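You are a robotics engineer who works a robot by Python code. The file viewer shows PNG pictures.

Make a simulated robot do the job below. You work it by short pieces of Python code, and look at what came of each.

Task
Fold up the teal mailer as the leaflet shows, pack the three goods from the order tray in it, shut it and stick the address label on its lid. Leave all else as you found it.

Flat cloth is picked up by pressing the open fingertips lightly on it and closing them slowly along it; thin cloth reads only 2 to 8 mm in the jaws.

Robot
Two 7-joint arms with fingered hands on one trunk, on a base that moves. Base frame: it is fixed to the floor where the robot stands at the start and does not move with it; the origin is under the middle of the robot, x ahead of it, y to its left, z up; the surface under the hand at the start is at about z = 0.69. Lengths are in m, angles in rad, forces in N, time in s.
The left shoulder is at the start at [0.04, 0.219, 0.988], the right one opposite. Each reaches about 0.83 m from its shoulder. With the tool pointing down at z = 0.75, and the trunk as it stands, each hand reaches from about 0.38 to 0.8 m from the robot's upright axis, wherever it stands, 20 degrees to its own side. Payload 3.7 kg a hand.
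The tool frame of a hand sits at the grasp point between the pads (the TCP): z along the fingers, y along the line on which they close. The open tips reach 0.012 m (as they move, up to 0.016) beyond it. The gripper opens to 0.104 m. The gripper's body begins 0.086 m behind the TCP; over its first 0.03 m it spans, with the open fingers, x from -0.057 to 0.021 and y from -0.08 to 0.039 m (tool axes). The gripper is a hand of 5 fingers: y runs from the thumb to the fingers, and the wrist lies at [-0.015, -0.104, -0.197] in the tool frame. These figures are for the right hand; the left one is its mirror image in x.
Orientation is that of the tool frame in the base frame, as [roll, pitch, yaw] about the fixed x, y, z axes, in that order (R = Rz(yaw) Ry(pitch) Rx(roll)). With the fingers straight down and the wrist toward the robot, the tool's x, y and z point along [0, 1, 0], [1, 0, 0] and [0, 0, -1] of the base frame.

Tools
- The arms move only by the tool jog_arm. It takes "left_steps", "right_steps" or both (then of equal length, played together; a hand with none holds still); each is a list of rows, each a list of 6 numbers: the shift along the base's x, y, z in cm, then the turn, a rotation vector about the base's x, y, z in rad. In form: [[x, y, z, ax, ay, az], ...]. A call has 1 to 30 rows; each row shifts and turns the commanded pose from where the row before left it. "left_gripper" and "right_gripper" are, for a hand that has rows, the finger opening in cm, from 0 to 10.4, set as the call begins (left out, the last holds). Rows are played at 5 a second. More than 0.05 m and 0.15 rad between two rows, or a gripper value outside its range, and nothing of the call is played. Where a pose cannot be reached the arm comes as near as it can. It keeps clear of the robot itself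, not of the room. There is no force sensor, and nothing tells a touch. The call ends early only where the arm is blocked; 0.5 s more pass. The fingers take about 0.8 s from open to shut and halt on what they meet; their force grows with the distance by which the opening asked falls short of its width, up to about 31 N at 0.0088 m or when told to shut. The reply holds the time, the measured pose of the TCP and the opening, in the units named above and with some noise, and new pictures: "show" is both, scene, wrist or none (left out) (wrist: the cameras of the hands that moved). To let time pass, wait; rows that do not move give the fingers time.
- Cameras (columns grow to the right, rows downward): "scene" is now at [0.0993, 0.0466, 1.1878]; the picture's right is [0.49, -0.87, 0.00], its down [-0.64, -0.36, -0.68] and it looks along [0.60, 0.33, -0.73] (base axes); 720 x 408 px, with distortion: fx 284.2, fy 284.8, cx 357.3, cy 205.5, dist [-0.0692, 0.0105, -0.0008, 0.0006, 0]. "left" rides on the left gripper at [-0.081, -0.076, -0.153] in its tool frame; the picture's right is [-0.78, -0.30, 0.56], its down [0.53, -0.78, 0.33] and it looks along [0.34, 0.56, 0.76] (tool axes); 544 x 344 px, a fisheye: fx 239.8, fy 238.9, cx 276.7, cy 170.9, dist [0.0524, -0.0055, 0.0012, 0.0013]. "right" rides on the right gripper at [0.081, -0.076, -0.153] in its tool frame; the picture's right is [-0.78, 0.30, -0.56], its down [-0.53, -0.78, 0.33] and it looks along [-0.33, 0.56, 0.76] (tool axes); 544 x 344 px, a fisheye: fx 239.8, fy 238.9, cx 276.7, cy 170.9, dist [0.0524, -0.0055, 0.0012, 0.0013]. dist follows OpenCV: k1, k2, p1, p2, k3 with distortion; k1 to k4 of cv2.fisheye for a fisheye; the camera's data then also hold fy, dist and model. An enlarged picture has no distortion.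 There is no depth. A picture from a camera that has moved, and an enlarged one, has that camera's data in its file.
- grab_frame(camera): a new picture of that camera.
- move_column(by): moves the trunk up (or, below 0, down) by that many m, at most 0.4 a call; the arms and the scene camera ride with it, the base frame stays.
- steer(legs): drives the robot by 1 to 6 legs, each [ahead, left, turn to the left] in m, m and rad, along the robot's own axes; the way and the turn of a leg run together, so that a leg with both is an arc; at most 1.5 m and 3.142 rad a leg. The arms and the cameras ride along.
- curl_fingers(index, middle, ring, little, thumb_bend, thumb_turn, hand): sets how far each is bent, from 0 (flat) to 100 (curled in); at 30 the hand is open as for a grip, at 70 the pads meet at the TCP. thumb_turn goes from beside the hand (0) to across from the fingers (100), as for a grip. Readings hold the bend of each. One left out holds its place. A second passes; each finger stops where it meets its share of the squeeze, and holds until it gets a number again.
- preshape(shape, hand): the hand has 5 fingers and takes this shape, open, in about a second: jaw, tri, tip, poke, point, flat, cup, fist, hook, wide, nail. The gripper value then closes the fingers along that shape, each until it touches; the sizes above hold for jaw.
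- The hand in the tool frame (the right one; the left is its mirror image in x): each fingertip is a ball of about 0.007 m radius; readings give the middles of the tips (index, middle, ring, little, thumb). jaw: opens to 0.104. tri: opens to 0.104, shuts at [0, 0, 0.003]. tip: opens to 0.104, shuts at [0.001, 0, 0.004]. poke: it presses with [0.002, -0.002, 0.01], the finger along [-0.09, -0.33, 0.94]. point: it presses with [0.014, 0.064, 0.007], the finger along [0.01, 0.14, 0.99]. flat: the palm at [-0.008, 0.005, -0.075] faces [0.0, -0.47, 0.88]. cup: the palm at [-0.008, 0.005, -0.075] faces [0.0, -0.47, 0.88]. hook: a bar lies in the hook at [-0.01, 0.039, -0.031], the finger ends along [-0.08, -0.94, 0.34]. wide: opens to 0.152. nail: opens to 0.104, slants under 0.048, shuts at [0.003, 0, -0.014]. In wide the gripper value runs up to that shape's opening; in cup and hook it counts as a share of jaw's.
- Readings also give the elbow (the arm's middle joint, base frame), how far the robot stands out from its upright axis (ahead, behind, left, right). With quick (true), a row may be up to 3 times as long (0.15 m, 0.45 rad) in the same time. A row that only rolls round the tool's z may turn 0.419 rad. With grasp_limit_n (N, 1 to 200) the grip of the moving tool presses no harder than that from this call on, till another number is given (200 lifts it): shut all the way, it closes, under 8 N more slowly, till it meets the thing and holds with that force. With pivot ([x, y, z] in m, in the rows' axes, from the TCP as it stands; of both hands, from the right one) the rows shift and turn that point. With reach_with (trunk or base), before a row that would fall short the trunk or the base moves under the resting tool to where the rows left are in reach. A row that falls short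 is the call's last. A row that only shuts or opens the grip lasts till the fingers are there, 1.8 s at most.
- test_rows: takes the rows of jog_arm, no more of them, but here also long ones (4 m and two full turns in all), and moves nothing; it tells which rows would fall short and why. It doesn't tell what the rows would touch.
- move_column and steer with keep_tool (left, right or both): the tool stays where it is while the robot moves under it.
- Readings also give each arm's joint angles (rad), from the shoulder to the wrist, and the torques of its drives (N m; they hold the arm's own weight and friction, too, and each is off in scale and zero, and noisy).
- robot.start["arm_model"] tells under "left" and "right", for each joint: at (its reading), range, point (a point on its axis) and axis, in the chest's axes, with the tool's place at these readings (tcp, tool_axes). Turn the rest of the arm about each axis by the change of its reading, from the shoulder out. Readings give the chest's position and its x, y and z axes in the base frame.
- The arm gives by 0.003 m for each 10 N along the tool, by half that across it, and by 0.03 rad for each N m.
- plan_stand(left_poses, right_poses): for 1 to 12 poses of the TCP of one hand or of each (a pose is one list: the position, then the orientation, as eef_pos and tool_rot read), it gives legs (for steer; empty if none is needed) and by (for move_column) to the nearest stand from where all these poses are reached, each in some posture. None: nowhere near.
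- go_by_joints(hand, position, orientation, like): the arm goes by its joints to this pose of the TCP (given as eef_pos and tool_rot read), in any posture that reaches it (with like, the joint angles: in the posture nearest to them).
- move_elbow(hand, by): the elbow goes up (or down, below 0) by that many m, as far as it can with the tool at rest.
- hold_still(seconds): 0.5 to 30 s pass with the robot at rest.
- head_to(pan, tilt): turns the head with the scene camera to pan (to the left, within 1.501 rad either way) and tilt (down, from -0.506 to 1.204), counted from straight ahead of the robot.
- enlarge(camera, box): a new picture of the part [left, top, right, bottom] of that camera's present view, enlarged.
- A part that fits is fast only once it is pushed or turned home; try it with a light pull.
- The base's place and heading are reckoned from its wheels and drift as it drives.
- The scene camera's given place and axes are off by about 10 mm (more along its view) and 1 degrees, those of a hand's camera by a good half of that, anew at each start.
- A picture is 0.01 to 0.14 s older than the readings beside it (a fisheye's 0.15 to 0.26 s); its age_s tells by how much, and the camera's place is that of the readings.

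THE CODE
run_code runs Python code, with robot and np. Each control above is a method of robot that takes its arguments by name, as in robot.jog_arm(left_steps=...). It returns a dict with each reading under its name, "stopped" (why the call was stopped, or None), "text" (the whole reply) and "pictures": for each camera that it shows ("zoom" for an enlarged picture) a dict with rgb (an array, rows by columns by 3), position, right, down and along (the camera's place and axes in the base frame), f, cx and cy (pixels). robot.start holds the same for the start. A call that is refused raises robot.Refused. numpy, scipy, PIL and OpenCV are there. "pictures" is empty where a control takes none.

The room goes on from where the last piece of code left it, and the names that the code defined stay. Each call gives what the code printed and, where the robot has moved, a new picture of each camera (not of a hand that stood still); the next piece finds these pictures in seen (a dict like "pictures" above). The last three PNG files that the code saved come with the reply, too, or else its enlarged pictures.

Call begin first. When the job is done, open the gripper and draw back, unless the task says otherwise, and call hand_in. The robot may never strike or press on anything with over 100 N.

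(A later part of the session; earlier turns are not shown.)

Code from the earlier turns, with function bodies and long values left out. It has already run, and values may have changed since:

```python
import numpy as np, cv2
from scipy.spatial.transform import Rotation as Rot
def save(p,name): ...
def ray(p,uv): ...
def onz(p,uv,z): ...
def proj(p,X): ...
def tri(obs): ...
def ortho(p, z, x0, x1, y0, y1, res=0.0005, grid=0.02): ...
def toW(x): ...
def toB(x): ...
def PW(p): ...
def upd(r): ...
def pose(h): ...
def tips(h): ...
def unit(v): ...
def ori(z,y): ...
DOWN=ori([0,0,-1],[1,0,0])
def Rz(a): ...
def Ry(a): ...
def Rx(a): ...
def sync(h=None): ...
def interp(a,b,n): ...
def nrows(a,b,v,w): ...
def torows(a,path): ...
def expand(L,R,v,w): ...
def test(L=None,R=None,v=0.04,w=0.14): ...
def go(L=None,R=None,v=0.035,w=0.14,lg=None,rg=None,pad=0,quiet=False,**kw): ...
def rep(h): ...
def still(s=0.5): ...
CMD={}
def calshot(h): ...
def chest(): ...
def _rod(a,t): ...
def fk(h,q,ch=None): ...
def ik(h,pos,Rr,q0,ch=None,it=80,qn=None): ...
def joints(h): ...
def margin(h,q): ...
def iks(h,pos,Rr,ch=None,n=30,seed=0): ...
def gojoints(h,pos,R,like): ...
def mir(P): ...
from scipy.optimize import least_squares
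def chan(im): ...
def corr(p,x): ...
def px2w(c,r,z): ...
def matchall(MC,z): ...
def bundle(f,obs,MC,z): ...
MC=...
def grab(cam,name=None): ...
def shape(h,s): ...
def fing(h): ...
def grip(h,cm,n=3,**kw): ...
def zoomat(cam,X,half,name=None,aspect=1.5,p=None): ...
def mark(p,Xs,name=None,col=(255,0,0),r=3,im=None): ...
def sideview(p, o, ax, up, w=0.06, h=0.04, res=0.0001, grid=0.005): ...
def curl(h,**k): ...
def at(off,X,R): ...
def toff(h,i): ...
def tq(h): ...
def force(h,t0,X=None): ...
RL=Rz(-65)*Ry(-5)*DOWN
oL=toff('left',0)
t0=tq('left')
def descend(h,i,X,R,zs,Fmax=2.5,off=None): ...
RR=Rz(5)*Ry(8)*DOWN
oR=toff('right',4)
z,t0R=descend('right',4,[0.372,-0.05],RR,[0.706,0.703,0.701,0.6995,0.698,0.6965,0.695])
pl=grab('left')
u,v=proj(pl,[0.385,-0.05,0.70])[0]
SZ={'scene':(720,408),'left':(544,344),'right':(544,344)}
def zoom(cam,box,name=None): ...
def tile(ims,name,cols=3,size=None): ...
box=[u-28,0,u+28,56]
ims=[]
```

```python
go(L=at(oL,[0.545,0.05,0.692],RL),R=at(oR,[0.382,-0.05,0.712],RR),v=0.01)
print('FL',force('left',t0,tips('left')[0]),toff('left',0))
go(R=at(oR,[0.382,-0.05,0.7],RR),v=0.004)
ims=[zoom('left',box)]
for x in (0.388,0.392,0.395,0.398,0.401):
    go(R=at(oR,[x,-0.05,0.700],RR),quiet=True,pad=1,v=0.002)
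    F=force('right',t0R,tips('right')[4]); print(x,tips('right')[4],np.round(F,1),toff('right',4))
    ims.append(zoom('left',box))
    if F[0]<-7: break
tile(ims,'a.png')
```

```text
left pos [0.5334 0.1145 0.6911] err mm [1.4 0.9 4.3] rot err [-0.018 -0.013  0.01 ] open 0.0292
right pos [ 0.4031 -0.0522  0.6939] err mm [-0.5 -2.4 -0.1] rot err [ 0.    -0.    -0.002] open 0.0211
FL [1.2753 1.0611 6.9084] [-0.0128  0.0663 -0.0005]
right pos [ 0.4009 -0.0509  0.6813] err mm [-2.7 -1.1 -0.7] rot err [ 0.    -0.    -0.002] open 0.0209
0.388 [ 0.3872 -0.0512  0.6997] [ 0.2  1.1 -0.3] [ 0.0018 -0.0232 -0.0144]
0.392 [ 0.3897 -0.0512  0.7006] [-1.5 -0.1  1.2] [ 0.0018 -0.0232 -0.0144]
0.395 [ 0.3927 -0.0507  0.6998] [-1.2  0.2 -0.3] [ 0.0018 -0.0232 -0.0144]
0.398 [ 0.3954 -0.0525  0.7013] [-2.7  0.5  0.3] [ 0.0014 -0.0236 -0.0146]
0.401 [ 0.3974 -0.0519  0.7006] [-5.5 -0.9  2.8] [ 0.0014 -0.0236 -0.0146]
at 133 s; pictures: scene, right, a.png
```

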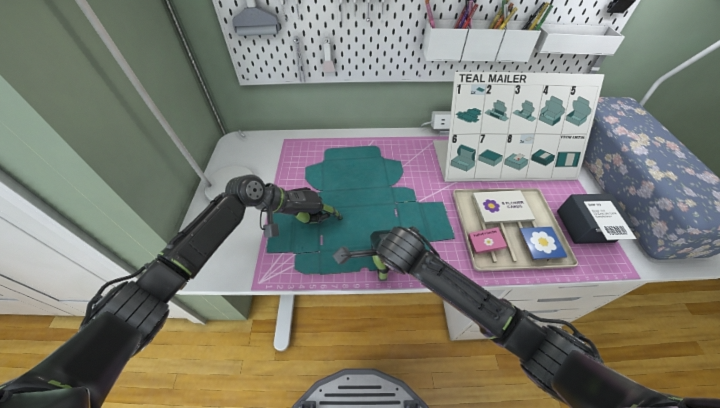

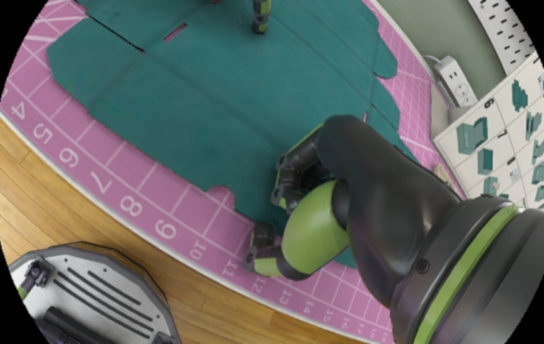

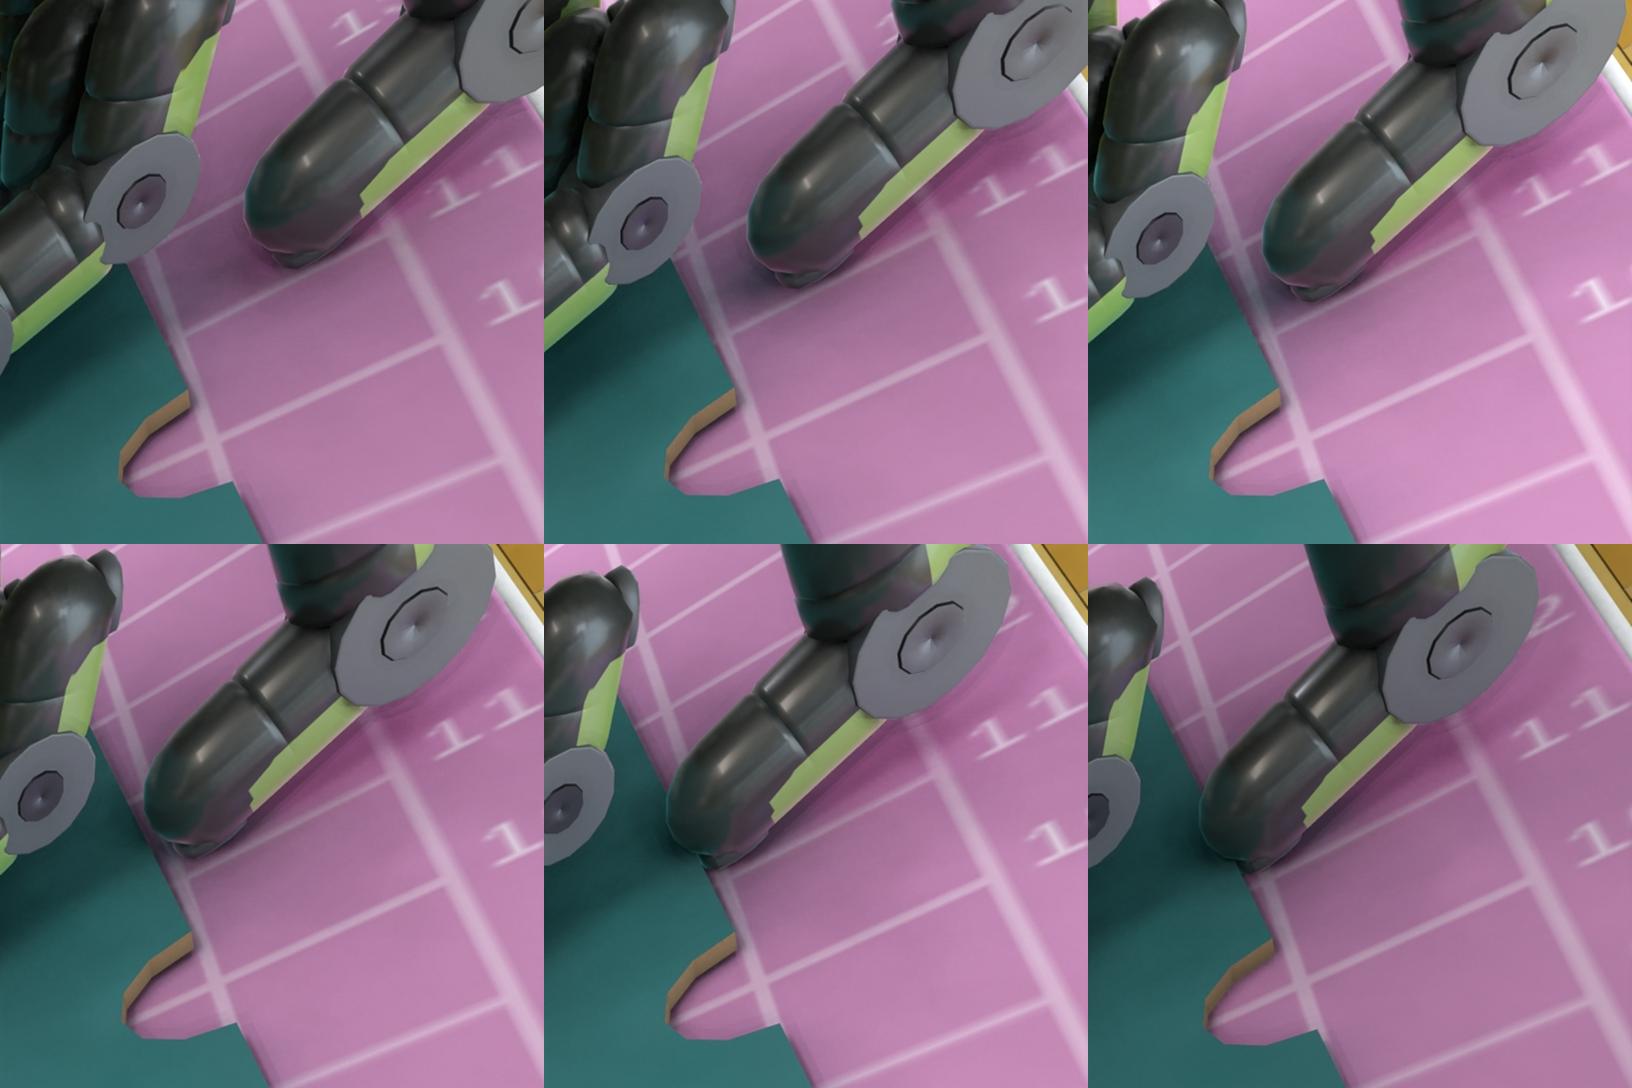

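```python
go(R=at(oR,[0.388,-0.05,0.704],RR),v=0.004)
RR=Rz(5)*Ry(-4)*DOWN
go(R=at(oR,[0.388,-0.04,0.706],RR),w=0.05)
z,t0R=descend('right',4,[0.388,-0.04],RR,[0.703,0.7015,0.7,0.699,0.698],Fmax=2.0)
ims=[]
for x,zz in ((0.396,z),(0.401,z),(0.403,z+0.003),(0.405,z+0.006),(0.407,z+0.010),(0.409,z+0.015)):
    go(R=at(oR,[x,-0.04,zz],RR),quiet=True,pad=0,v=0.002)
    F=force('right',t0R,tips('right')[4]); print(x,zz,tips('right')[4],np.round(F,1),toff('right',4))
    ims.append(zoom('left',[u-33,0,u+28,61]))
tile(ims,'a.png')
```

```text
right pos [ 0.4098 -0.0508  0.6855] err mm [ 0.2 -1.  -0.5] rot err [-0.002 -0.001 -0.003] open 0.0213
right pos [ 0.4125 -0.0397  0.6918] err mm [-0.3 -0.2 -1.1] rot err [ 0.001  0.005 -0.003] open 0.0213
0.703 tip [ 0.3865 -0.042   0.7022] err [-1.5 -2.1 -0.9] F [-0.2 -0.4  0.8] [ 0.002  -0.0228 -0.0154]
0.7015 tip [ 0.3887 -0.0411  0.7005] err [ 0.7 -1.1 -1.1] F [ 0.4 -0.3  0.8] [ 0.002  -0.0228 -0.0154]
0.7 tip [ 0.3883 -0.0409  0.7003] err [ 0.3 -1.   0.2] F [ 0.9 -0.7  0.7] [ 0.002  -0.0228 -0.0154]
0.699 tip [ 0.3876 -0.0402  0.7016] err [-0.4 -0.3  2.6] F [-1.   0.1  3.4] [ 0.002  -0.0228 -0.0154]
0.396 0.699 [ 0.3943 -0.0396  0.7008] [-4.9 -1.5  6. ] [ 0.002  -0.0228 -0.0154]
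0.401 0.699 [ 0.3989 -0.0398  0.6998] [-6.2 -1.4  5. ] [ 0.0012 -0.0236 -0.0146]
0.403 0.702 [ 0.4006 -0.04    0.7006] [-5.2 -2.1  1.2] [ 0.0019 -0.0237 -0.0145]
0.405 0.705 [ 0.4013 -0.0418  0.7026] [-4.1 -1.7 -1.3] [ 0.0022 -0.0252 -0.0141]
0.407 0.709 [ 0.4031 -0.0431  0.7065] [-3.4 -1.8 -1.8] [ 0.0012 -0.0253 -0.0137]
0.409 0.714 [ 0.4093 -0.0404  0.7136] [ 0.3 -0.1 -0.9] [ 0.0018 -0.0229 -0.0154]
at 144 s; pictures: scene, right, a.png
```

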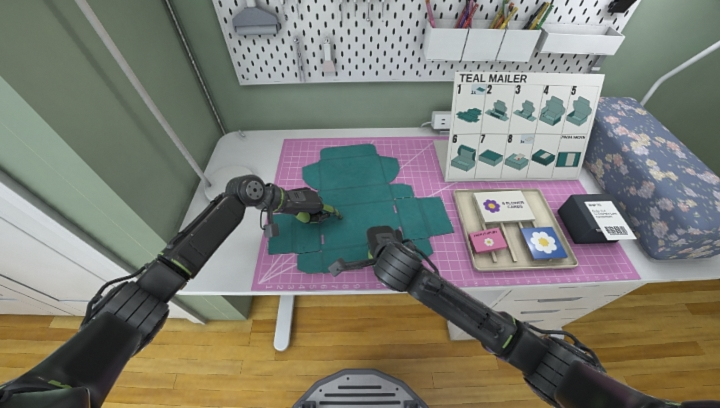

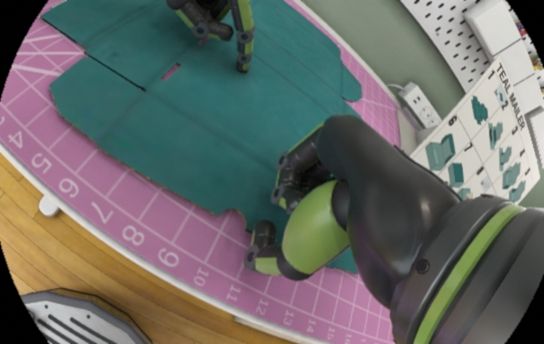

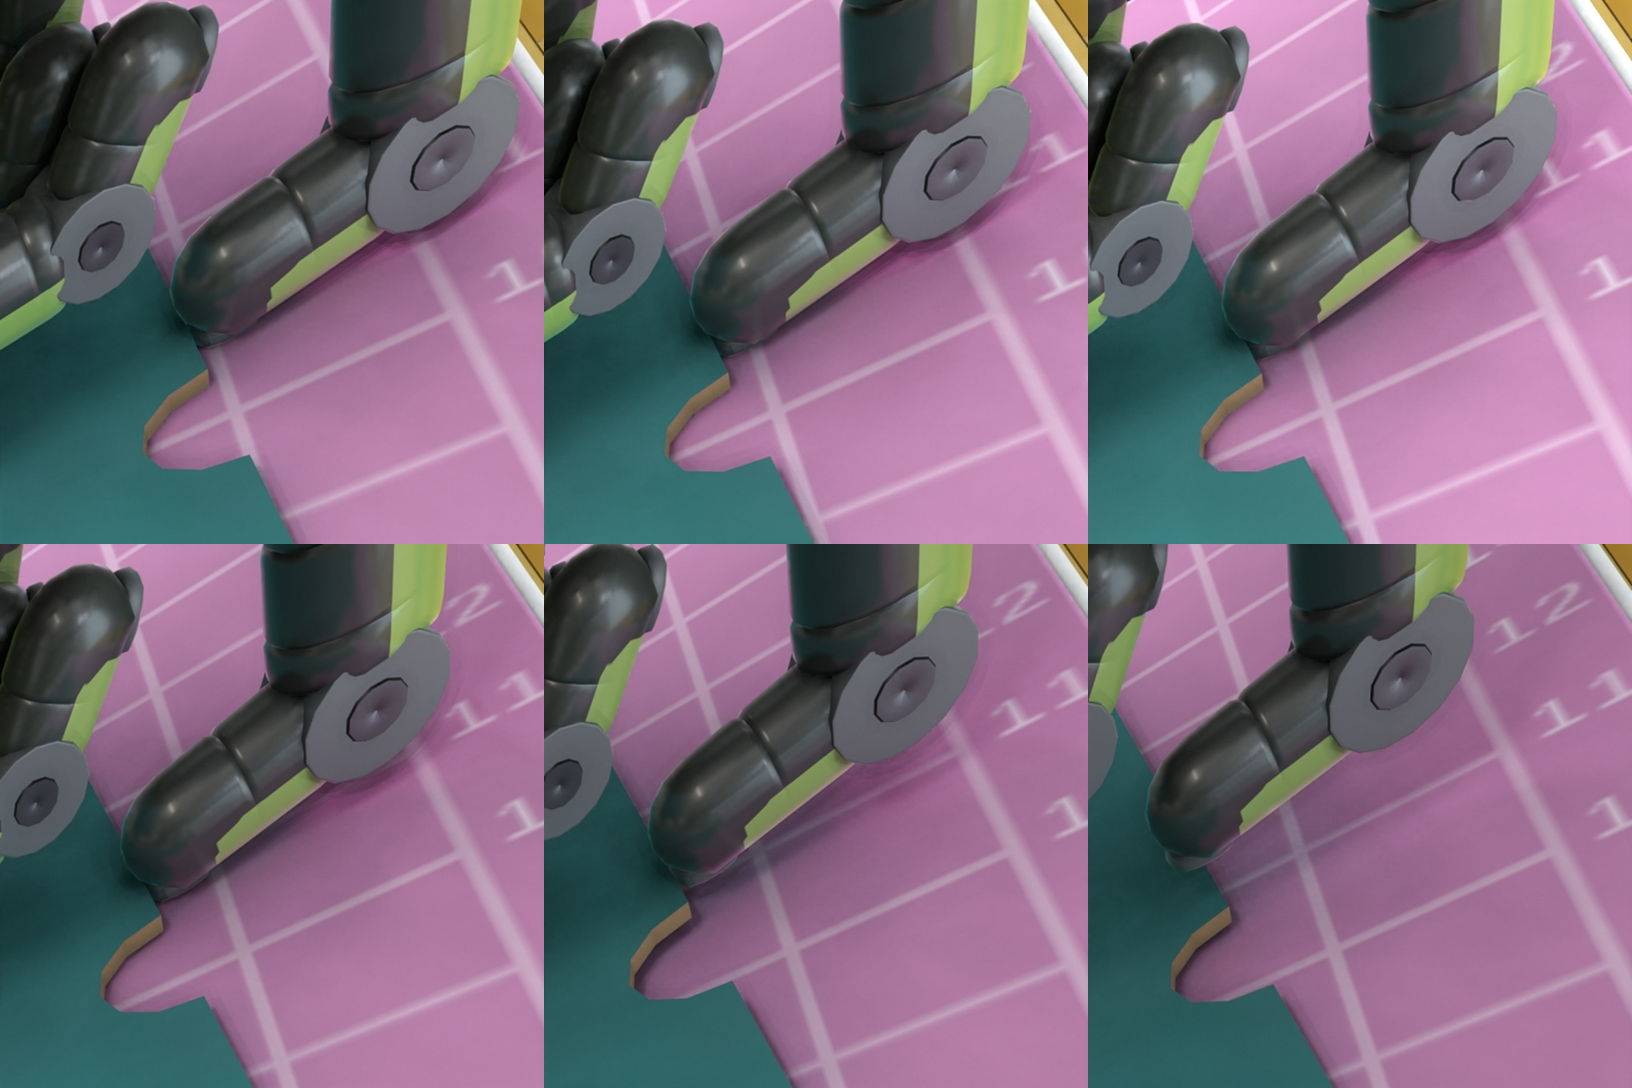

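```python
go(R=at(oR,[0.385,-0.04,0.716],RR),v=0.01)
go(R=at(oR,[0.37,-0.09,0.72],RR),v=0.02)
still(0.5)
Za=zoomat('left',[0.405,0.01,0.695],30,'a.png',aspect=1); Zb=zoomat('right',[0.405,0.01,0.695],35,'b.png',aspect=1)
Zs=zoom('scene',[255,135,465,290]); save(ortho(Zs,0.6937,0.35,0.86,-0.28,0.28,res=0.0006,grid=0.02),'c.png')
```

```text
right pos [ 0.4091 -0.0396  0.7035] err mm [-0.7 -0.1  0.6] rot err [ 0.    -0.001 -0.001] open 0.0211
right pos [ 0.3955 -0.0924  0.7072] err mm [ 0.6 -2.8  0.3] rot err [ 0.002 -0.001 -0.001] open 0.0211
at 146 s; pictures: scene, right, a.png, b.png, c.png
```

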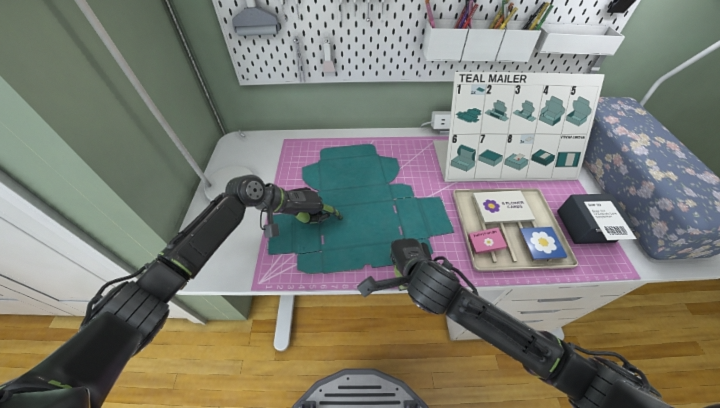

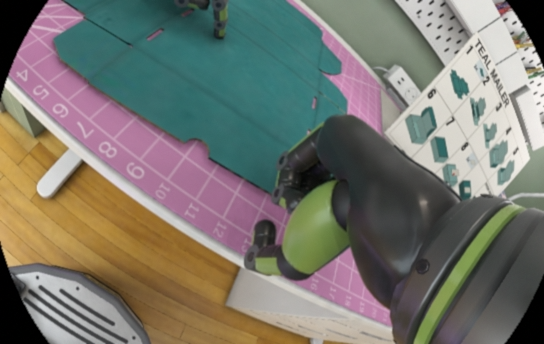

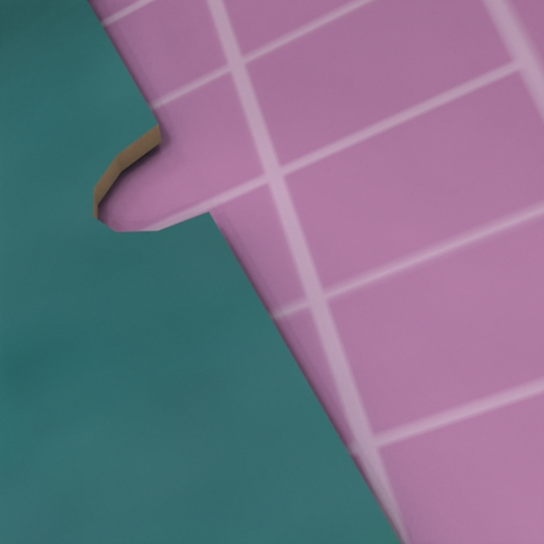

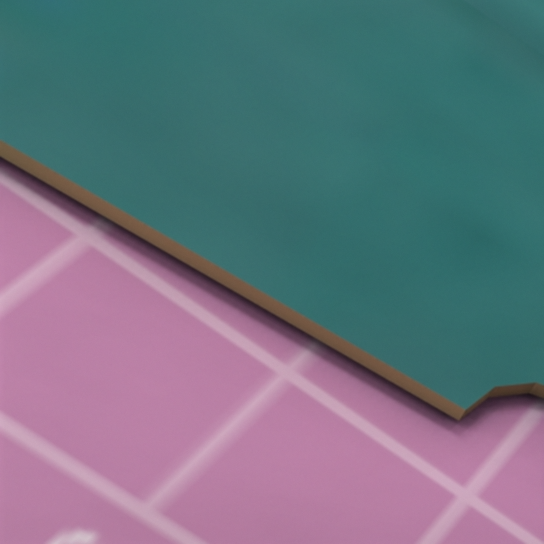

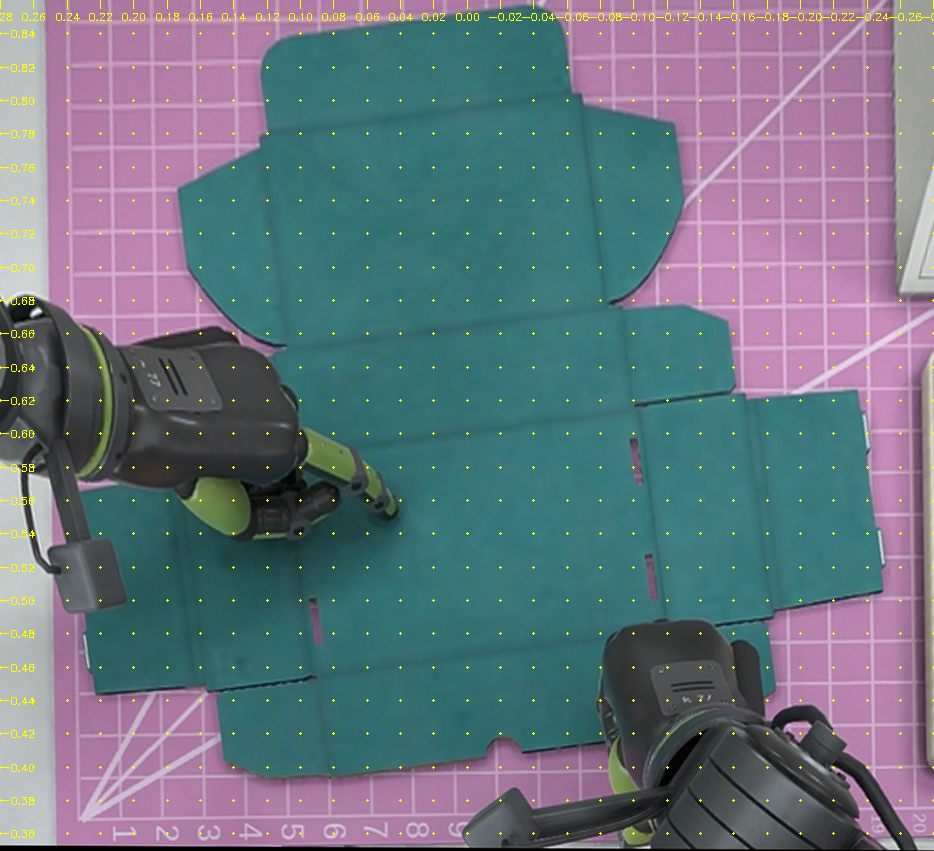

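```python
print(tri([(Za,[210,212]),(Zb,[461,407])]))
print(tri([(Za,[274,317]),(Zb,[310,350])]), tri([(Za,[317,300]),(Zb,[285,375])]), tri([(Za,[275,175]),(Zb,[467,497])]))
for z in (0.6937,0.696,0.698): print(z,onz(Za,[210,212],z),onz(Zb,[461,407],z))
```

```text
(array([ 0.4057, -0.0117,  0.6935]), [0.0007569222174406179, 0.0007569222174406559])
(array([0.4021, 0.0065, 0.6891]), [0.0009116527256540915, 0.0009116527256540978]) (array([0.3975, 0.0064, 0.6888]), [0.0006795555262261435, 0.0006795555262261681]) (array([ 0.3979, -0.0191,  0.689 ]), [0.0008736123558512643, 0.0008736123558512307])
0.6937 [[ 0.4051 -0.0107  0.6937]] [[ 0.4063 -0.012   0.6937]]
0.696 [[ 0.4053 -0.0077  0.696 ]] [[ 0.4048 -0.0123  0.696 ]]
0.698 [[ 0.4055 -0.0052  0.698 ]] [[ 0.4035 -0.0125  0.698 ]]
at 146 s; pictures: none, as the robot has not moved
```

```python
lib5='''
ZB=0.6927
# name: parent, hinge point, hinge axis (positive angle folds up), polygon in the flat layout
PAN={'base':(None,None,None,[(-.0665,-.1075),(-.0665,.1075),(.0665,.1075),(.0665,-.1075)]),
 'front':('base',(-.0665,0),(0,1,0),[(-.0665,-.105),(-.0665,.105),(-.1295,.105),(-.1295,.011),(-.119,0),(-.1295,-.011),(-.1295,-.105)]),
 'back':('base',(.0665,0),(0,-1,0),[(.0665,-.105),(.0665,.105),(.129,.105),(.129,-.105)]),
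 'lid':('back',(.129,0),(0,-1,0),[(.129,-.0975),(.129,.0975),(.2585,.0975),(.2585,-.0975)]),
 'tuck':('lid',(.2585,0),(0,-1,0),[(.2585,-.092),(.2585,.092),(.298,.092),(.310,.086),(.3155,.074),(.3155,-.074),(.310,-.086),(.298,-.092)])}
for s,n in ((1,'L'),(-1,'R')):
    m=lambda l:[(x,s*y) for x,y in l]
    PAN['fe'+n]=('front',(0,s*.105),(s,0,0),m([(-.069,.105),(-.069,.163),(-.072,.1665),(-.111,.1665),(-.1245,.141),(-.127,.105)]))
    PAN['be'+n]=('back',(0,s*.105),(s,0,0),m([(.069,.105),(.069,.163),(.072,.1665),(.111,.1665),(.1245,.141),(.127,.105)]))
    PAN['dust'+n]=('lid',(0,s*.0965),(s,0,0),m([(.130,.0965),(.135,.113),(.155,.131),(.186,.1505),(.233,.1505),(.251,.0965)]))
    PAN['side'+n]=('base',(0,s*.1075),(s,0,0),m([(-.0675,.1075),(-.0675,.1715),(.0675,.1715),(.0675,.1075)]))
    PAN['strip'+n]=('side'+n,(0,s*.1715),(s,0,0),m([(-.064,.1715),(-.064,.1775),(.064,.1775),(.064,.1715)]))
    PAN['in'+n]=('strip'+n,(0,s*.1775),(s,0,0),m([(-.064,.1775),(-.061,.239),(-.048,.239),(-.047,.242),(-.023,.242),(-.022,.239),(.022,.239),(.023,.242),(.047,.242),(.048,.239),(.061,.239),(.064,.1775)]))
    for k,(a,b) in enumerate(((-.049,-.021),(.021,.049))):
        PAN['slot%d'%k+n]=('base',(0,0),(1,0,0),m([(a,.099),(a,.104),(b,.104),(b,.099)]))
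def ptf(st,name):
    par,hp,ax,_=PAN[name]
    if par is None: return Rz(st['yaw']),np.array([st['x'],st['y'],ZB])
    R,t=ptf(st,par); Q=Rot.from_rotvec(np.radians(st.get(name,0))*np.array(ax,float)); hp=np.array([hp[0],hp[1],0.])
    return R*Q,t+R.apply(hp-Q.apply(hp))
def ppt(st,name,x,y,z=0):
    R,t=ptf(st,name); return R.apply([x,y,z])+t
def ppoly(st,name):
    R,t=ptf(st,name); return R.apply([(x,y,0) for x,y in PAN[name][3]])+t
def bx(x,y,z):
    return Rz(ST['yaw']).apply([x,y,0])+[ST['x'],ST['y'],ZB+z]
def unbx(X):
    return Rz(-ST['yaw']).apply(np.array(X)-[ST['x'],ST['y'],ZB])
def wire(p,st=None,name=None,only=None,col=(255,255,0)):
    st=st or ST; im=np.ascontiguousarray(p['rgb'].copy())
    for n in PAN:
        if only and n not in only: continue
        P=ppoly(st,n); P=np.vstack([P,P[:1]]); Q=np.vstack([np.linspace(a,b,6) for a,b in zip(P[:-1],P[1:])])
        if ((Q-p['position'])@p['along']).min()<0.01: continue
        cv2.polylines(im,[np.round(proj(p,Q)*8).astype(np.int32)],False,col,1,cv2.LINE_AA,3)
    if name: save(im,name)
    return im
def fit(obs,keys,st=None):
    # obs: (picture, pixel, panel, x, y)
    st=dict(st or ST); sc=np.array([0.001 if k in ('x','y') else 1. for k in keys])
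    def f(v):
        s=dict(st); s.update(zip(keys,v*sc)); out=[]
        for p,uv,n,x,y in obs:
            d=ray(p,uv)[0]; w=ppt(s,n,x,y)-p['position']; out.append((w-d*(w@d))*1000)
        return np.concatenate(out)
    r=least_squares(f,np.array([st.get(k,0) for k in keys])/sc); st.update(zip(keys,[float(v) for v in r.x*sc]))
    print({k:round(st[k],4 if k in 'xy' else 1) for k in keys},'res mm',np.round(np.linalg.norm(r.fun.reshape(-1,3),axis=1),1)); return st
def fitedge(p,keys,panels,st=None,iters=4,rng=14):
    # fit by the teal/pink outline
    st=dict(st or ST); ch=cv2.GaussianBlur(chan(p['rgb']),(0,0),1.0); from scipy.ndimage import map_coordinates as mc
    pts=[]
    for n in panels:
        P=np.array(PAN[n][3]); c=P.mean(0)
        for a,b in zip(P,np.roll(P,-1,0)):
            L=np.linalg.norm(b-a); k=int(L/0.006)
            for t in (np.arange(k)+0.5)/max(k,1): pts.append((n,a+(b-a)*t,(b-a)/L))
    sc=np.array([0.001 if k in ('x','y') else 1. for k in keys])
    def world(s,d=0):
        T={n:ptf(s,n) for n in panels}; T={n:(R.as_matrix(),t) for n,(R,t) in T.items()}
        return np.array([T[n][0]@np.r_[q+d*e,0.0005]+T[n][1] for n,q,e in pts])
    for it in range(iters):
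        uv=proj(p,world(st)); tg=proj(p,world(st,0.002))-uv; tg/=np.linalg.norm(tg,axis=1,keepdims=True); nr=tg[:,::-1]*[1,-1]
        ds=np.arange(-rng,rng+.1,0.5); Sx=uv[:,None,:]+ds[None,:,None]*nr[:,None,:]
        val=mc(ch,[Sx[...,1],Sx[...,0]],order=1,mode='nearest'); g=np.abs(val[:,6:]-val[:,:-6]); ok2=(np.minimum(val[:,6:],val[:,:-6])<-0.25)&(np.maximum(val[:,6:],val[:,:-6])>0.15); g=g*ok2
        k=g.argmax(1); ok=g.max(1)>0.45; tgt=uv+ds[k+3][:,None]*nr
        def f(v):
            s=dict(st); s.update(zip(keys,v*sc)); return (((proj(p,world(s))-tgt)*nr).sum(1))[ok]
        r=least_squares(f,np.array([st.get(k,0) for k in keys])/sc,loss='cauchy',f_scale=1.5,diff_step=None); st.update(zip(keys,[float(v) for v in r.x*sc])); rng=max(5,rng*0.6)
    print({k:round(st[k],4 if k in 'xy' else 1) for k in keys},'n',ok.sum(),'med px',round(float(np.median(np.abs(r.fun))),2)); return st
'''
open('lib5.py','w').write(lib5); exec(lib5)
ST=dict(x=0.534,y=-0.003,yaw=7.0)
ST=fitedge(Zs,['x','y','yaw'],list(PAN))
wire(Zs,name='a.png')
```

```text
{'x': 0.5356, 'y': -0.0054, 'yaw': 7.5} n 279 med px 0.5
at 146 s; pictures: a.png
```

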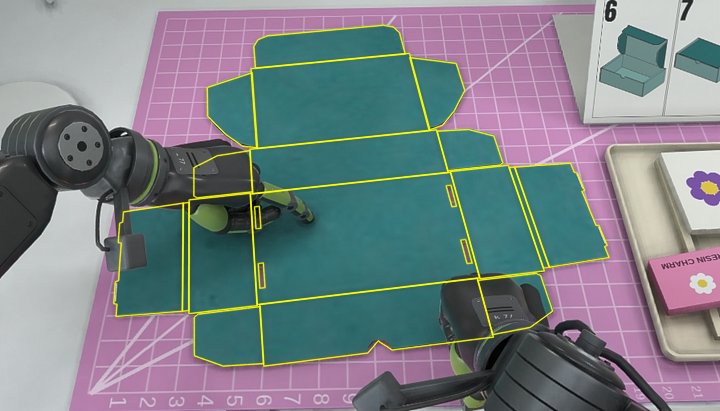

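```python
go(L=at(oL,[0.545,0.05,0.76],RL),R=at(oR,[0.37,-0.14,0.78],RR))
shape('left','jaw'); grip('left',6.0)
RH=Rz(ST['yaw']-75)*DOWN
X=bx(0.022,0.045,0)
go(L=([X[0],X[1],0.73],RH)); go(L=([X[0],X[1],0.712],RH),v=0.01)
print(np.array([unbx(t) for t in tips('left')]))
z,t0L=descend('left',0,X,RH,[0.708,0.705,0.703,0.701,0.699,0.697],Fmax=6,off=np.zeros(3))
print(tips('left'))
```

```text
left pos [0.5294 0.1114 0.7544] err mm [-2.6 -2.1 -0.4] rot err [ 0.001 -0.004  0.004] open 0.0282
right pos [ 0.3935 -0.1412  0.7678] err mm [-1.3 -1.6  0.9] rot err [ 0.002 -0.001 -0.001] open 0.0211
left jaw open 0.0925 bend [30.0, 37.0, 34.0, 41.0, 34.0, 96.0] tips [[-0.0072, 0.0587, 0.0034], [0.0113, 0.0497, 0.0047], [0.0275, 0.0544, 0.0013], [0.0432, 0.0473, -0.0141], [-0.0011, -0.0533, 0.0027]]
left jaw open 0.0604 bend [47.0, 47.0, 47.0, 47.0, 46.0, 100.0] tips [[-0.0065, 0.0366, 0.0039], [0.0115, 0.0367, 0.0038], [0.0275, 0.0387, 0.0003], [0.0431, 0.0391, -0.0122], [0.0002, -0.038, 0.0026]]
left pos [0.5517 0.0416 0.7292] err mm [ 0.1 -0.5 -0.8] rot err [ 0.004 -0.001  0.002] open 0.0605
left pos [0.5508 0.0412 0.713 ] err mm [-0.8 -0.9  1. ] rot err [ 0.003 -0.002  0.002] open 0.0605
[[0.0244 0.0072 0.0163]
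 [0.0418 0.0118 0.0165]
 [0.0578 0.014  0.02  ]
 [0.0729 0.0177 0.0326]
 [0.0114 0.081  0.0178]]
0.708 tip [0.5595 0.0052 0.7041] err [-0.1 -0.6  0.1] F [ 0.1 -0.3  0.3] [-0.0065  0.0366  0.0039]
0.705 tip [0.5598 0.0048 0.7039] err [ 0.2 -1.   2.8] F [-1.1  0.3  3.2] [-0.0065  0.0366  0.0039]
0.703 tip [0.5598 0.005  0.7031] err [ 0.2 -0.8  4. ] F [-2.2  0.7  7.2] [-0.0065  0.0366  0.0039]
[[0.5598 0.005  0.7031]
 [0.5765 0.0118 0.7033]
 [0.592  0.016  0.7068]
 [0.6066 0.0216 0.7194]
 [0.5375 0.0764 0.7044]]
at 154 s; pictures: scene, right, left
```

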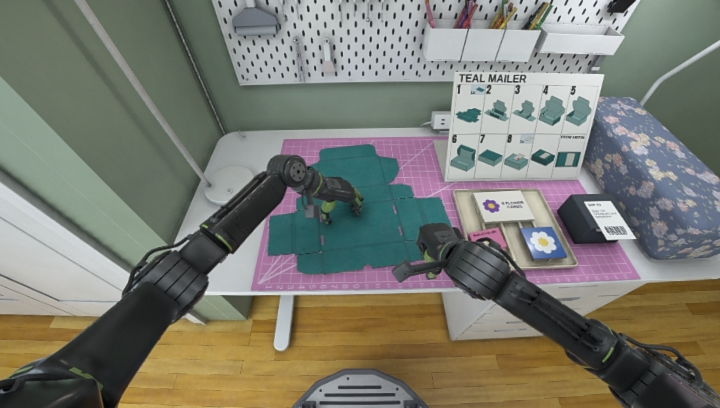

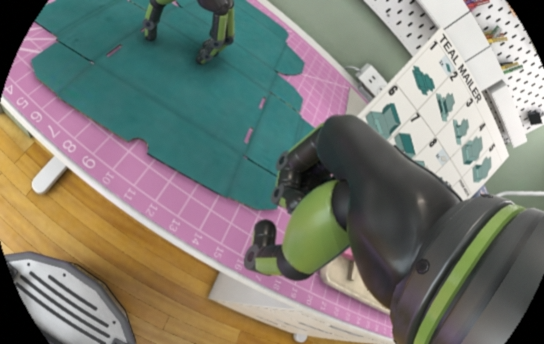

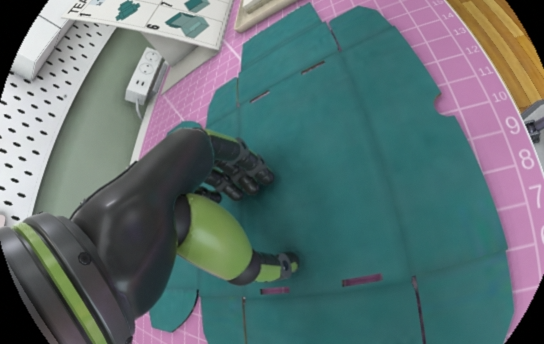

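```python
def carry(h,new):
    Q=Rz(new['yaw']-ST['yaw']); p,R=CMD[h]; c0=np.array([ST['x'],ST['y'],0]); c1=np.array([new['x'],new['y'],0])
    return (Q.apply(p-c0)+c1,Q*R)
new=dict(x=0.457,y=0.012,yaw=0.5)
go(L=carry('left',new),v=0.008,w=0.03); ST.update(new)
print(force('left',t0L))
Zs=zoom('scene',[240,160,460,320]); ST=fitedge(Zs,['x','y','yaw'],list(PAN),rng=25); wire(Zs,name='a.png')
```

```text
left pos [0.4818 0.0565 0.7087] err mm [ 3.2 -0.7  5.7] rot err [-0.01  -0.009  0.007] open 0.0594
[ 3.8418 -2.0895  5.8646]
{'x': 0.4531, 'y': -0.0114, 'yaw': 8.7} n 102 med px 0.51
at 157 s; pictures: scene, left, a.png
```

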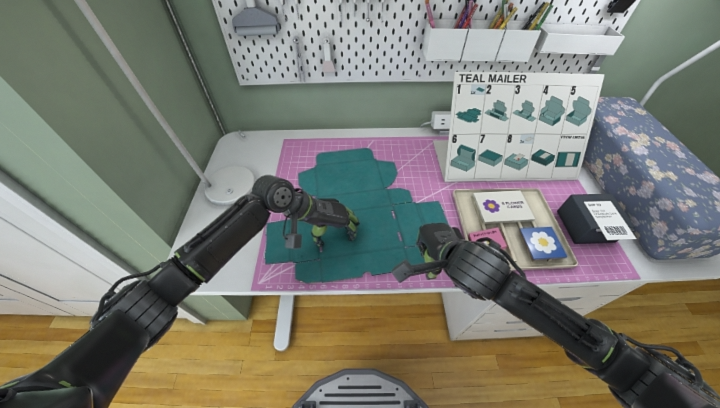

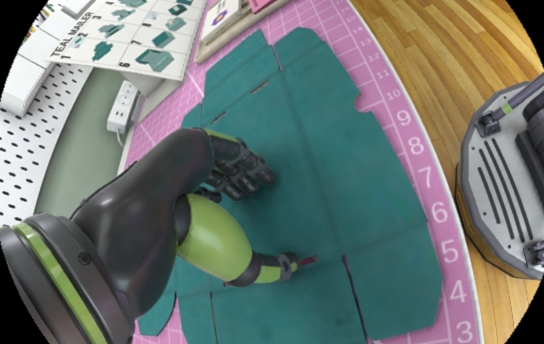

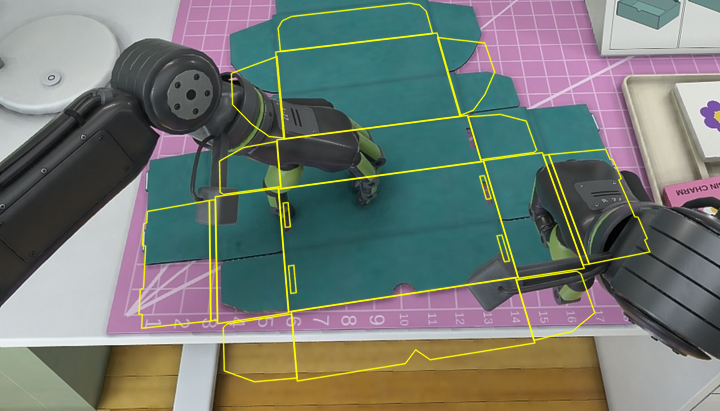

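```python
p,R=CMD['left']; go(L=(p+[0,0,0.05],R))
Zs=zoom('scene',[245,135,465,300]); ST=dict(x=0.512,y=0.003,yaw=7); ST=fitedge(Zs,['x','y','yaw'],list(PAN),rng=20); wire(Zs,name='a.png')
curl('left',index=22,middle=22,ring=20,little=10,thumb_bend=60,thumb_turn=0)
curl('left',thumb_bend=100,thumb_turn=0)
```

```text
left pos [0.479  0.0567 0.7545] err mm [ 0.4 -0.5  1.5] rot err [-0.002  0.001  0.003] open 0.0594
{'x': 0.5151, 'y': -0.0015, 'yaw': 8.7} n 259 med px 0.49
left fingers open 0.0846 bend [22.0, 22.0, 20.0, 12.0, 61.0, 70.0] tips [[-0.0076, 0.0692, -0.0023], [0.0107, 0.0729, 0.002], [0.0286, 0.0739, -0.0057], [0.0483, 0.0688, -0.0284], [-0.0466, -0.0222, -0.0048]]
left fingers open 0.0467 bend [22.0, 22.0, 20.0, 8.0, 100.0, 23.0] tips [[-0.0073, 0.0704, -0.0022], [0.0107, 0.0729, 0.002], [0.0286, 0.0739, -0.0057], [0.0493, 0.0711, -0.0303], [-0.0376, 0.0412, -0.0464]]
at 160 s; pictures: scene, left, a.png
```

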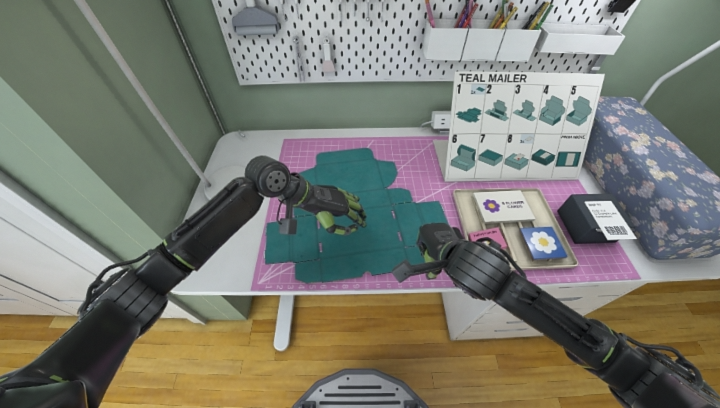

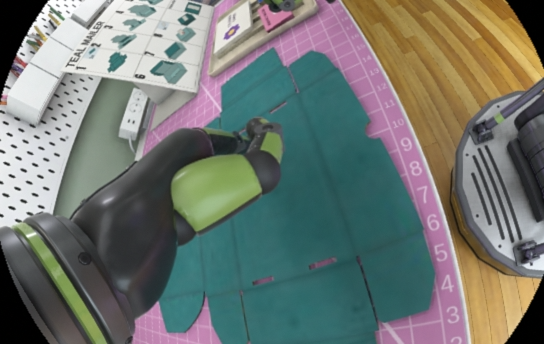

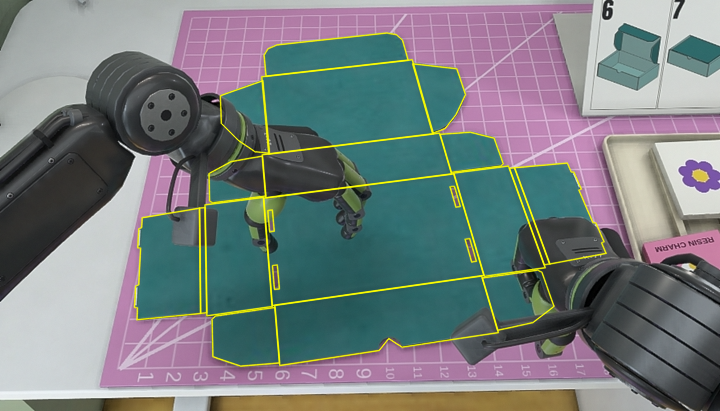

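```python
shape('right','jaw')
curl('right',index=22,middle=22,ring=20,little=10,thumb_bend=60,thumb_turn=0); curl('right',thumb_bend=100,thumb_turn=0)
def mid2(h): return (toff(h,0)+toff(h,1))/2
RLp=Rz(ST['yaw']-45)*Ry(-18)*Rot.from_euler('x',-8,degrees=True)*DOWN
RLp=Rz(ST['yaw']-45)*Ry(-18)*DOWN; RRp=Rz(ST['yaw']+45)*Ry(-18)*DOWN
oL=mid2('left'); oR=mid2('right')
XL=bx(0.02,0.07,0); XR=bx(0.02,-0.07,0)
go(L=at(oL,XL+[0,0,0.05],RLp),R=at(oR,XR+[0,0,0.05],RRp))
go(L=at(oL,XL+[0,0,0.018],RLp),R=at(oR,XR+[0,0,0.018],RRp),v=0.01); still()
tL=tq('left'); tR=tq('right')
for z in (0.012,0.009,0.006,0.003):
    go(L=at(oL,XL+[0,0,z],RLp),R=at(oR,XR+[0,0,z],RRp),quiet=True,pad=1)
    FL=force('left',tL,tips('left')[1]); FR=force('right',tR,tips('right')[1]); print(z,np.round(FL,1),np.round(FR,1),tips('left')[:3,2],tips('right')[:3,2])
    if min(FL[2],FR[2])>3: break
```

```text
right jaw open 0.093 bend [34.0, 35.0, 37.0, 42.0, 35.0, 98.0] tips [[0.006, 0.0526, 0.0039], [-0.0118, 0.0532, 0.0038], [-0.0278, 0.0501, 0.0018], [-0.0429, 0.0459, -0.0143], [0.0006, -0.0565, 0.0018]]
right fingers open 0.0914 bend [22.0, 22.0, 20.0, 8.0, 41.0, 44.0] tips [[0.0074, 0.0687, -0.0022], [-0.0109, 0.0726, 0.0019], [-0.0286, 0.0728, -0.0045], [-0.0502, 0.0708, -0.03], [0.0674, -0.0181, -0.0164]]
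right fingers open 0.0507 bend [22.0, 22.0, 20.0, 8.0, 100.0, 19.0] tips [[0.0074, 0.0687, -0.0022], [-0.0109, 0.0726, 0.0019], [-0.0286, 0.0728, -0.0045], [-0.0502, 0.0708, -0.03], [0.0424, 0.0416, -0.0495]]
left pos [0.4687 0.1091 0.7201] err mm [ 0.3 -0.7 -0.4] rot err [-0.003  0.004  0.002] open 0.0501
right pos [ 0.5037 -0.1218  0.7207] err mm [-0.6 -1.  -0. ] rot err [-0.003  0.002  0.001] open 0.0495
left pos [0.4684 0.1095 0.6873] err mm [ 0.  -0.2 -1.2] rot err [-0.001  0.004  0.001] open 0.0502
right pos [ 0.5046 -0.1224  0.6898] err mm [ 0.3 -1.7  1.1] rot err [-0.002  0.004  0.   ] open 0.0497
0.012 [-2.   0.9  1.3] [-1.2 -0.   1.2] [0.7054 0.7021 0.7097] [0.7063 0.7036 0.7097]
0.009 [-0.8  0.8  2.7] [0.3 1.3 0.9] [0.7022 0.7002 0.7066] [0.704  0.7026 0.7074]
0.006 [-2.4  1.2  4.4] [-3.  -1.9  4.1] [0.7032 0.7024 0.7077] [0.7022 0.7031 0.7052]
at 171 s; pictures: scene, right, left
```

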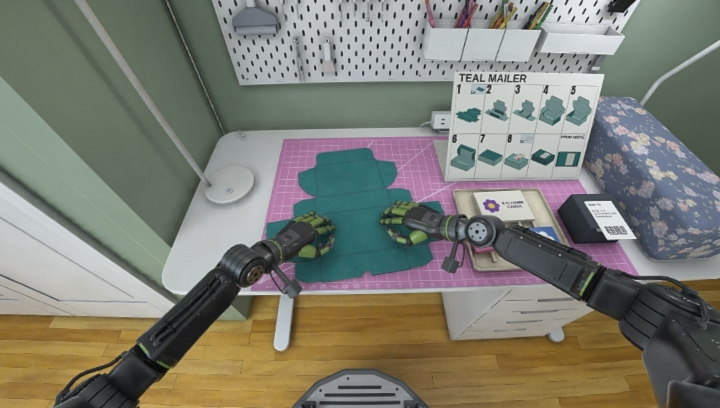

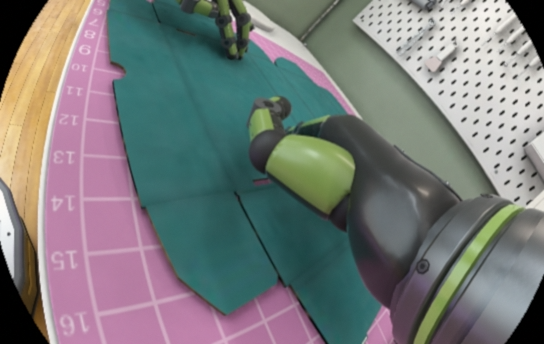

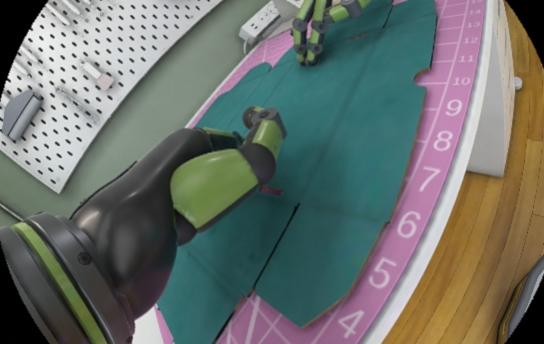

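```python
new=dict(x=0.457,y=0.012,yaw=0.5)
go(L=carry('left',new),R=carry('right',new),v=0.008,w=0.03); ST.update(new)
print(force('left',tL),force('right',tR))
Zs=zoom('scene',[245,150,465,310]); ST=fitedge(Zs,['x','y','yaw'],list(PAN),rng=25); wire(Zs,name='a.png')
```

```text
left pos [0.4263 0.1263 0.678 ] err mm [-0.3 -2.4  1.5] rot err [-0.004 -0.007  0.004] open 0.0496
right pos [ 0.4276 -0.1049  0.6779] err mm [-1.7 -0.5  1.2] rot err [ 0.004 -0.001  0.004] open 0.0496
[ 2.6377 -6.1629  1.1547] [ 4.658   1.2449 -0.3754]
{'x': 0.4886, 'y': 0.0026, 'yaw': 5.2} n 257 med px 0.42
at 173 s; pictures: scene, right, left, a.png
```

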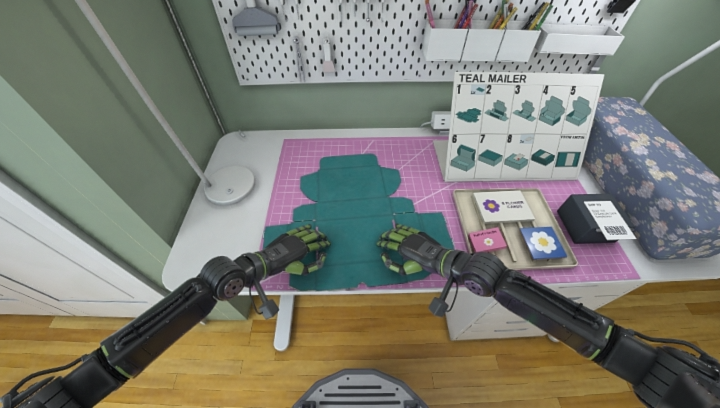

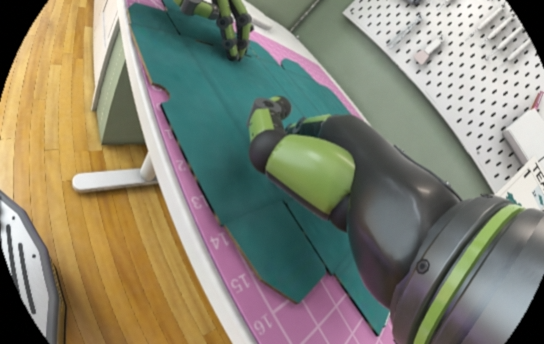

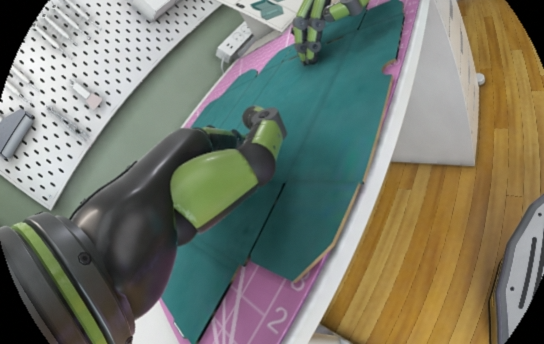

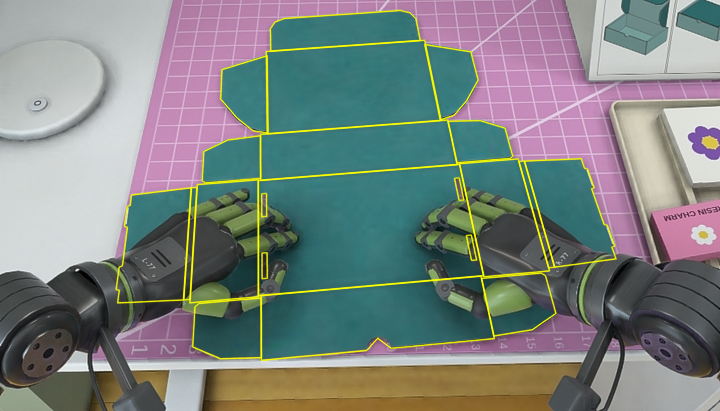

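```python
def dragto(goal,z,n=3):
    global ST
    for it in range(n):
        XL=bx(0.035,0.07,0); XR=bx(0.035,-0.07,0)
        RLp=Rz(ST['yaw']-45)*Ry(-18)*DOWN; RRp=Rz(ST['yaw']+45)*Ry(-18)*DOWN
        up=lambda h:(CMD[h][0]*[1,1,0]+[0,0,CMD[h][0][2]+0.018],CMD[h][1])
        go(L=[up('left'),at(oL,XL+[0,0,0.02],RLp),at(oL,XL+[0,0,0.011],RLp)],R=[up('right'),at(oR,XR+[0,0,0.02],RRp),at(oR,XR+[0,0,0.011],RRp)],v=0.015,quiet=True)
        go(L=at(oL,XL+[0,0,z],RLp),R=at(oR,XR+[0,0,z],RRp),v=0.004,quiet=True)
        go(L=carry('left',goal),R=carry('right',goal),v=0.006,w=0.03,quiet=True)
        Zs=zoom('scene',[245,150,465,310]); s0=dict(ST)
        for k in goal: s0[k]=0.35*ST[k]+0.65*goal[k]
        ST=fitedge(Zs,['x','y','yaw'],list(PAN),st=s0,rng=25)
        if abs(ST['x']-goal['x'])<0.005 and abs(ST['yaw']-goal['yaw'])<1.5: break
    wire(Zs,name='a.png')
dragto(dict(x=0.457,y=0.012,yaw=0.3),0.001,n=2)
```

```text
{'x': 0.4594, 'y': 0.0106, 'yaw': 1.8} n 234 med px 0.42
at 178 s; pictures: scene, right, left, a.png
```

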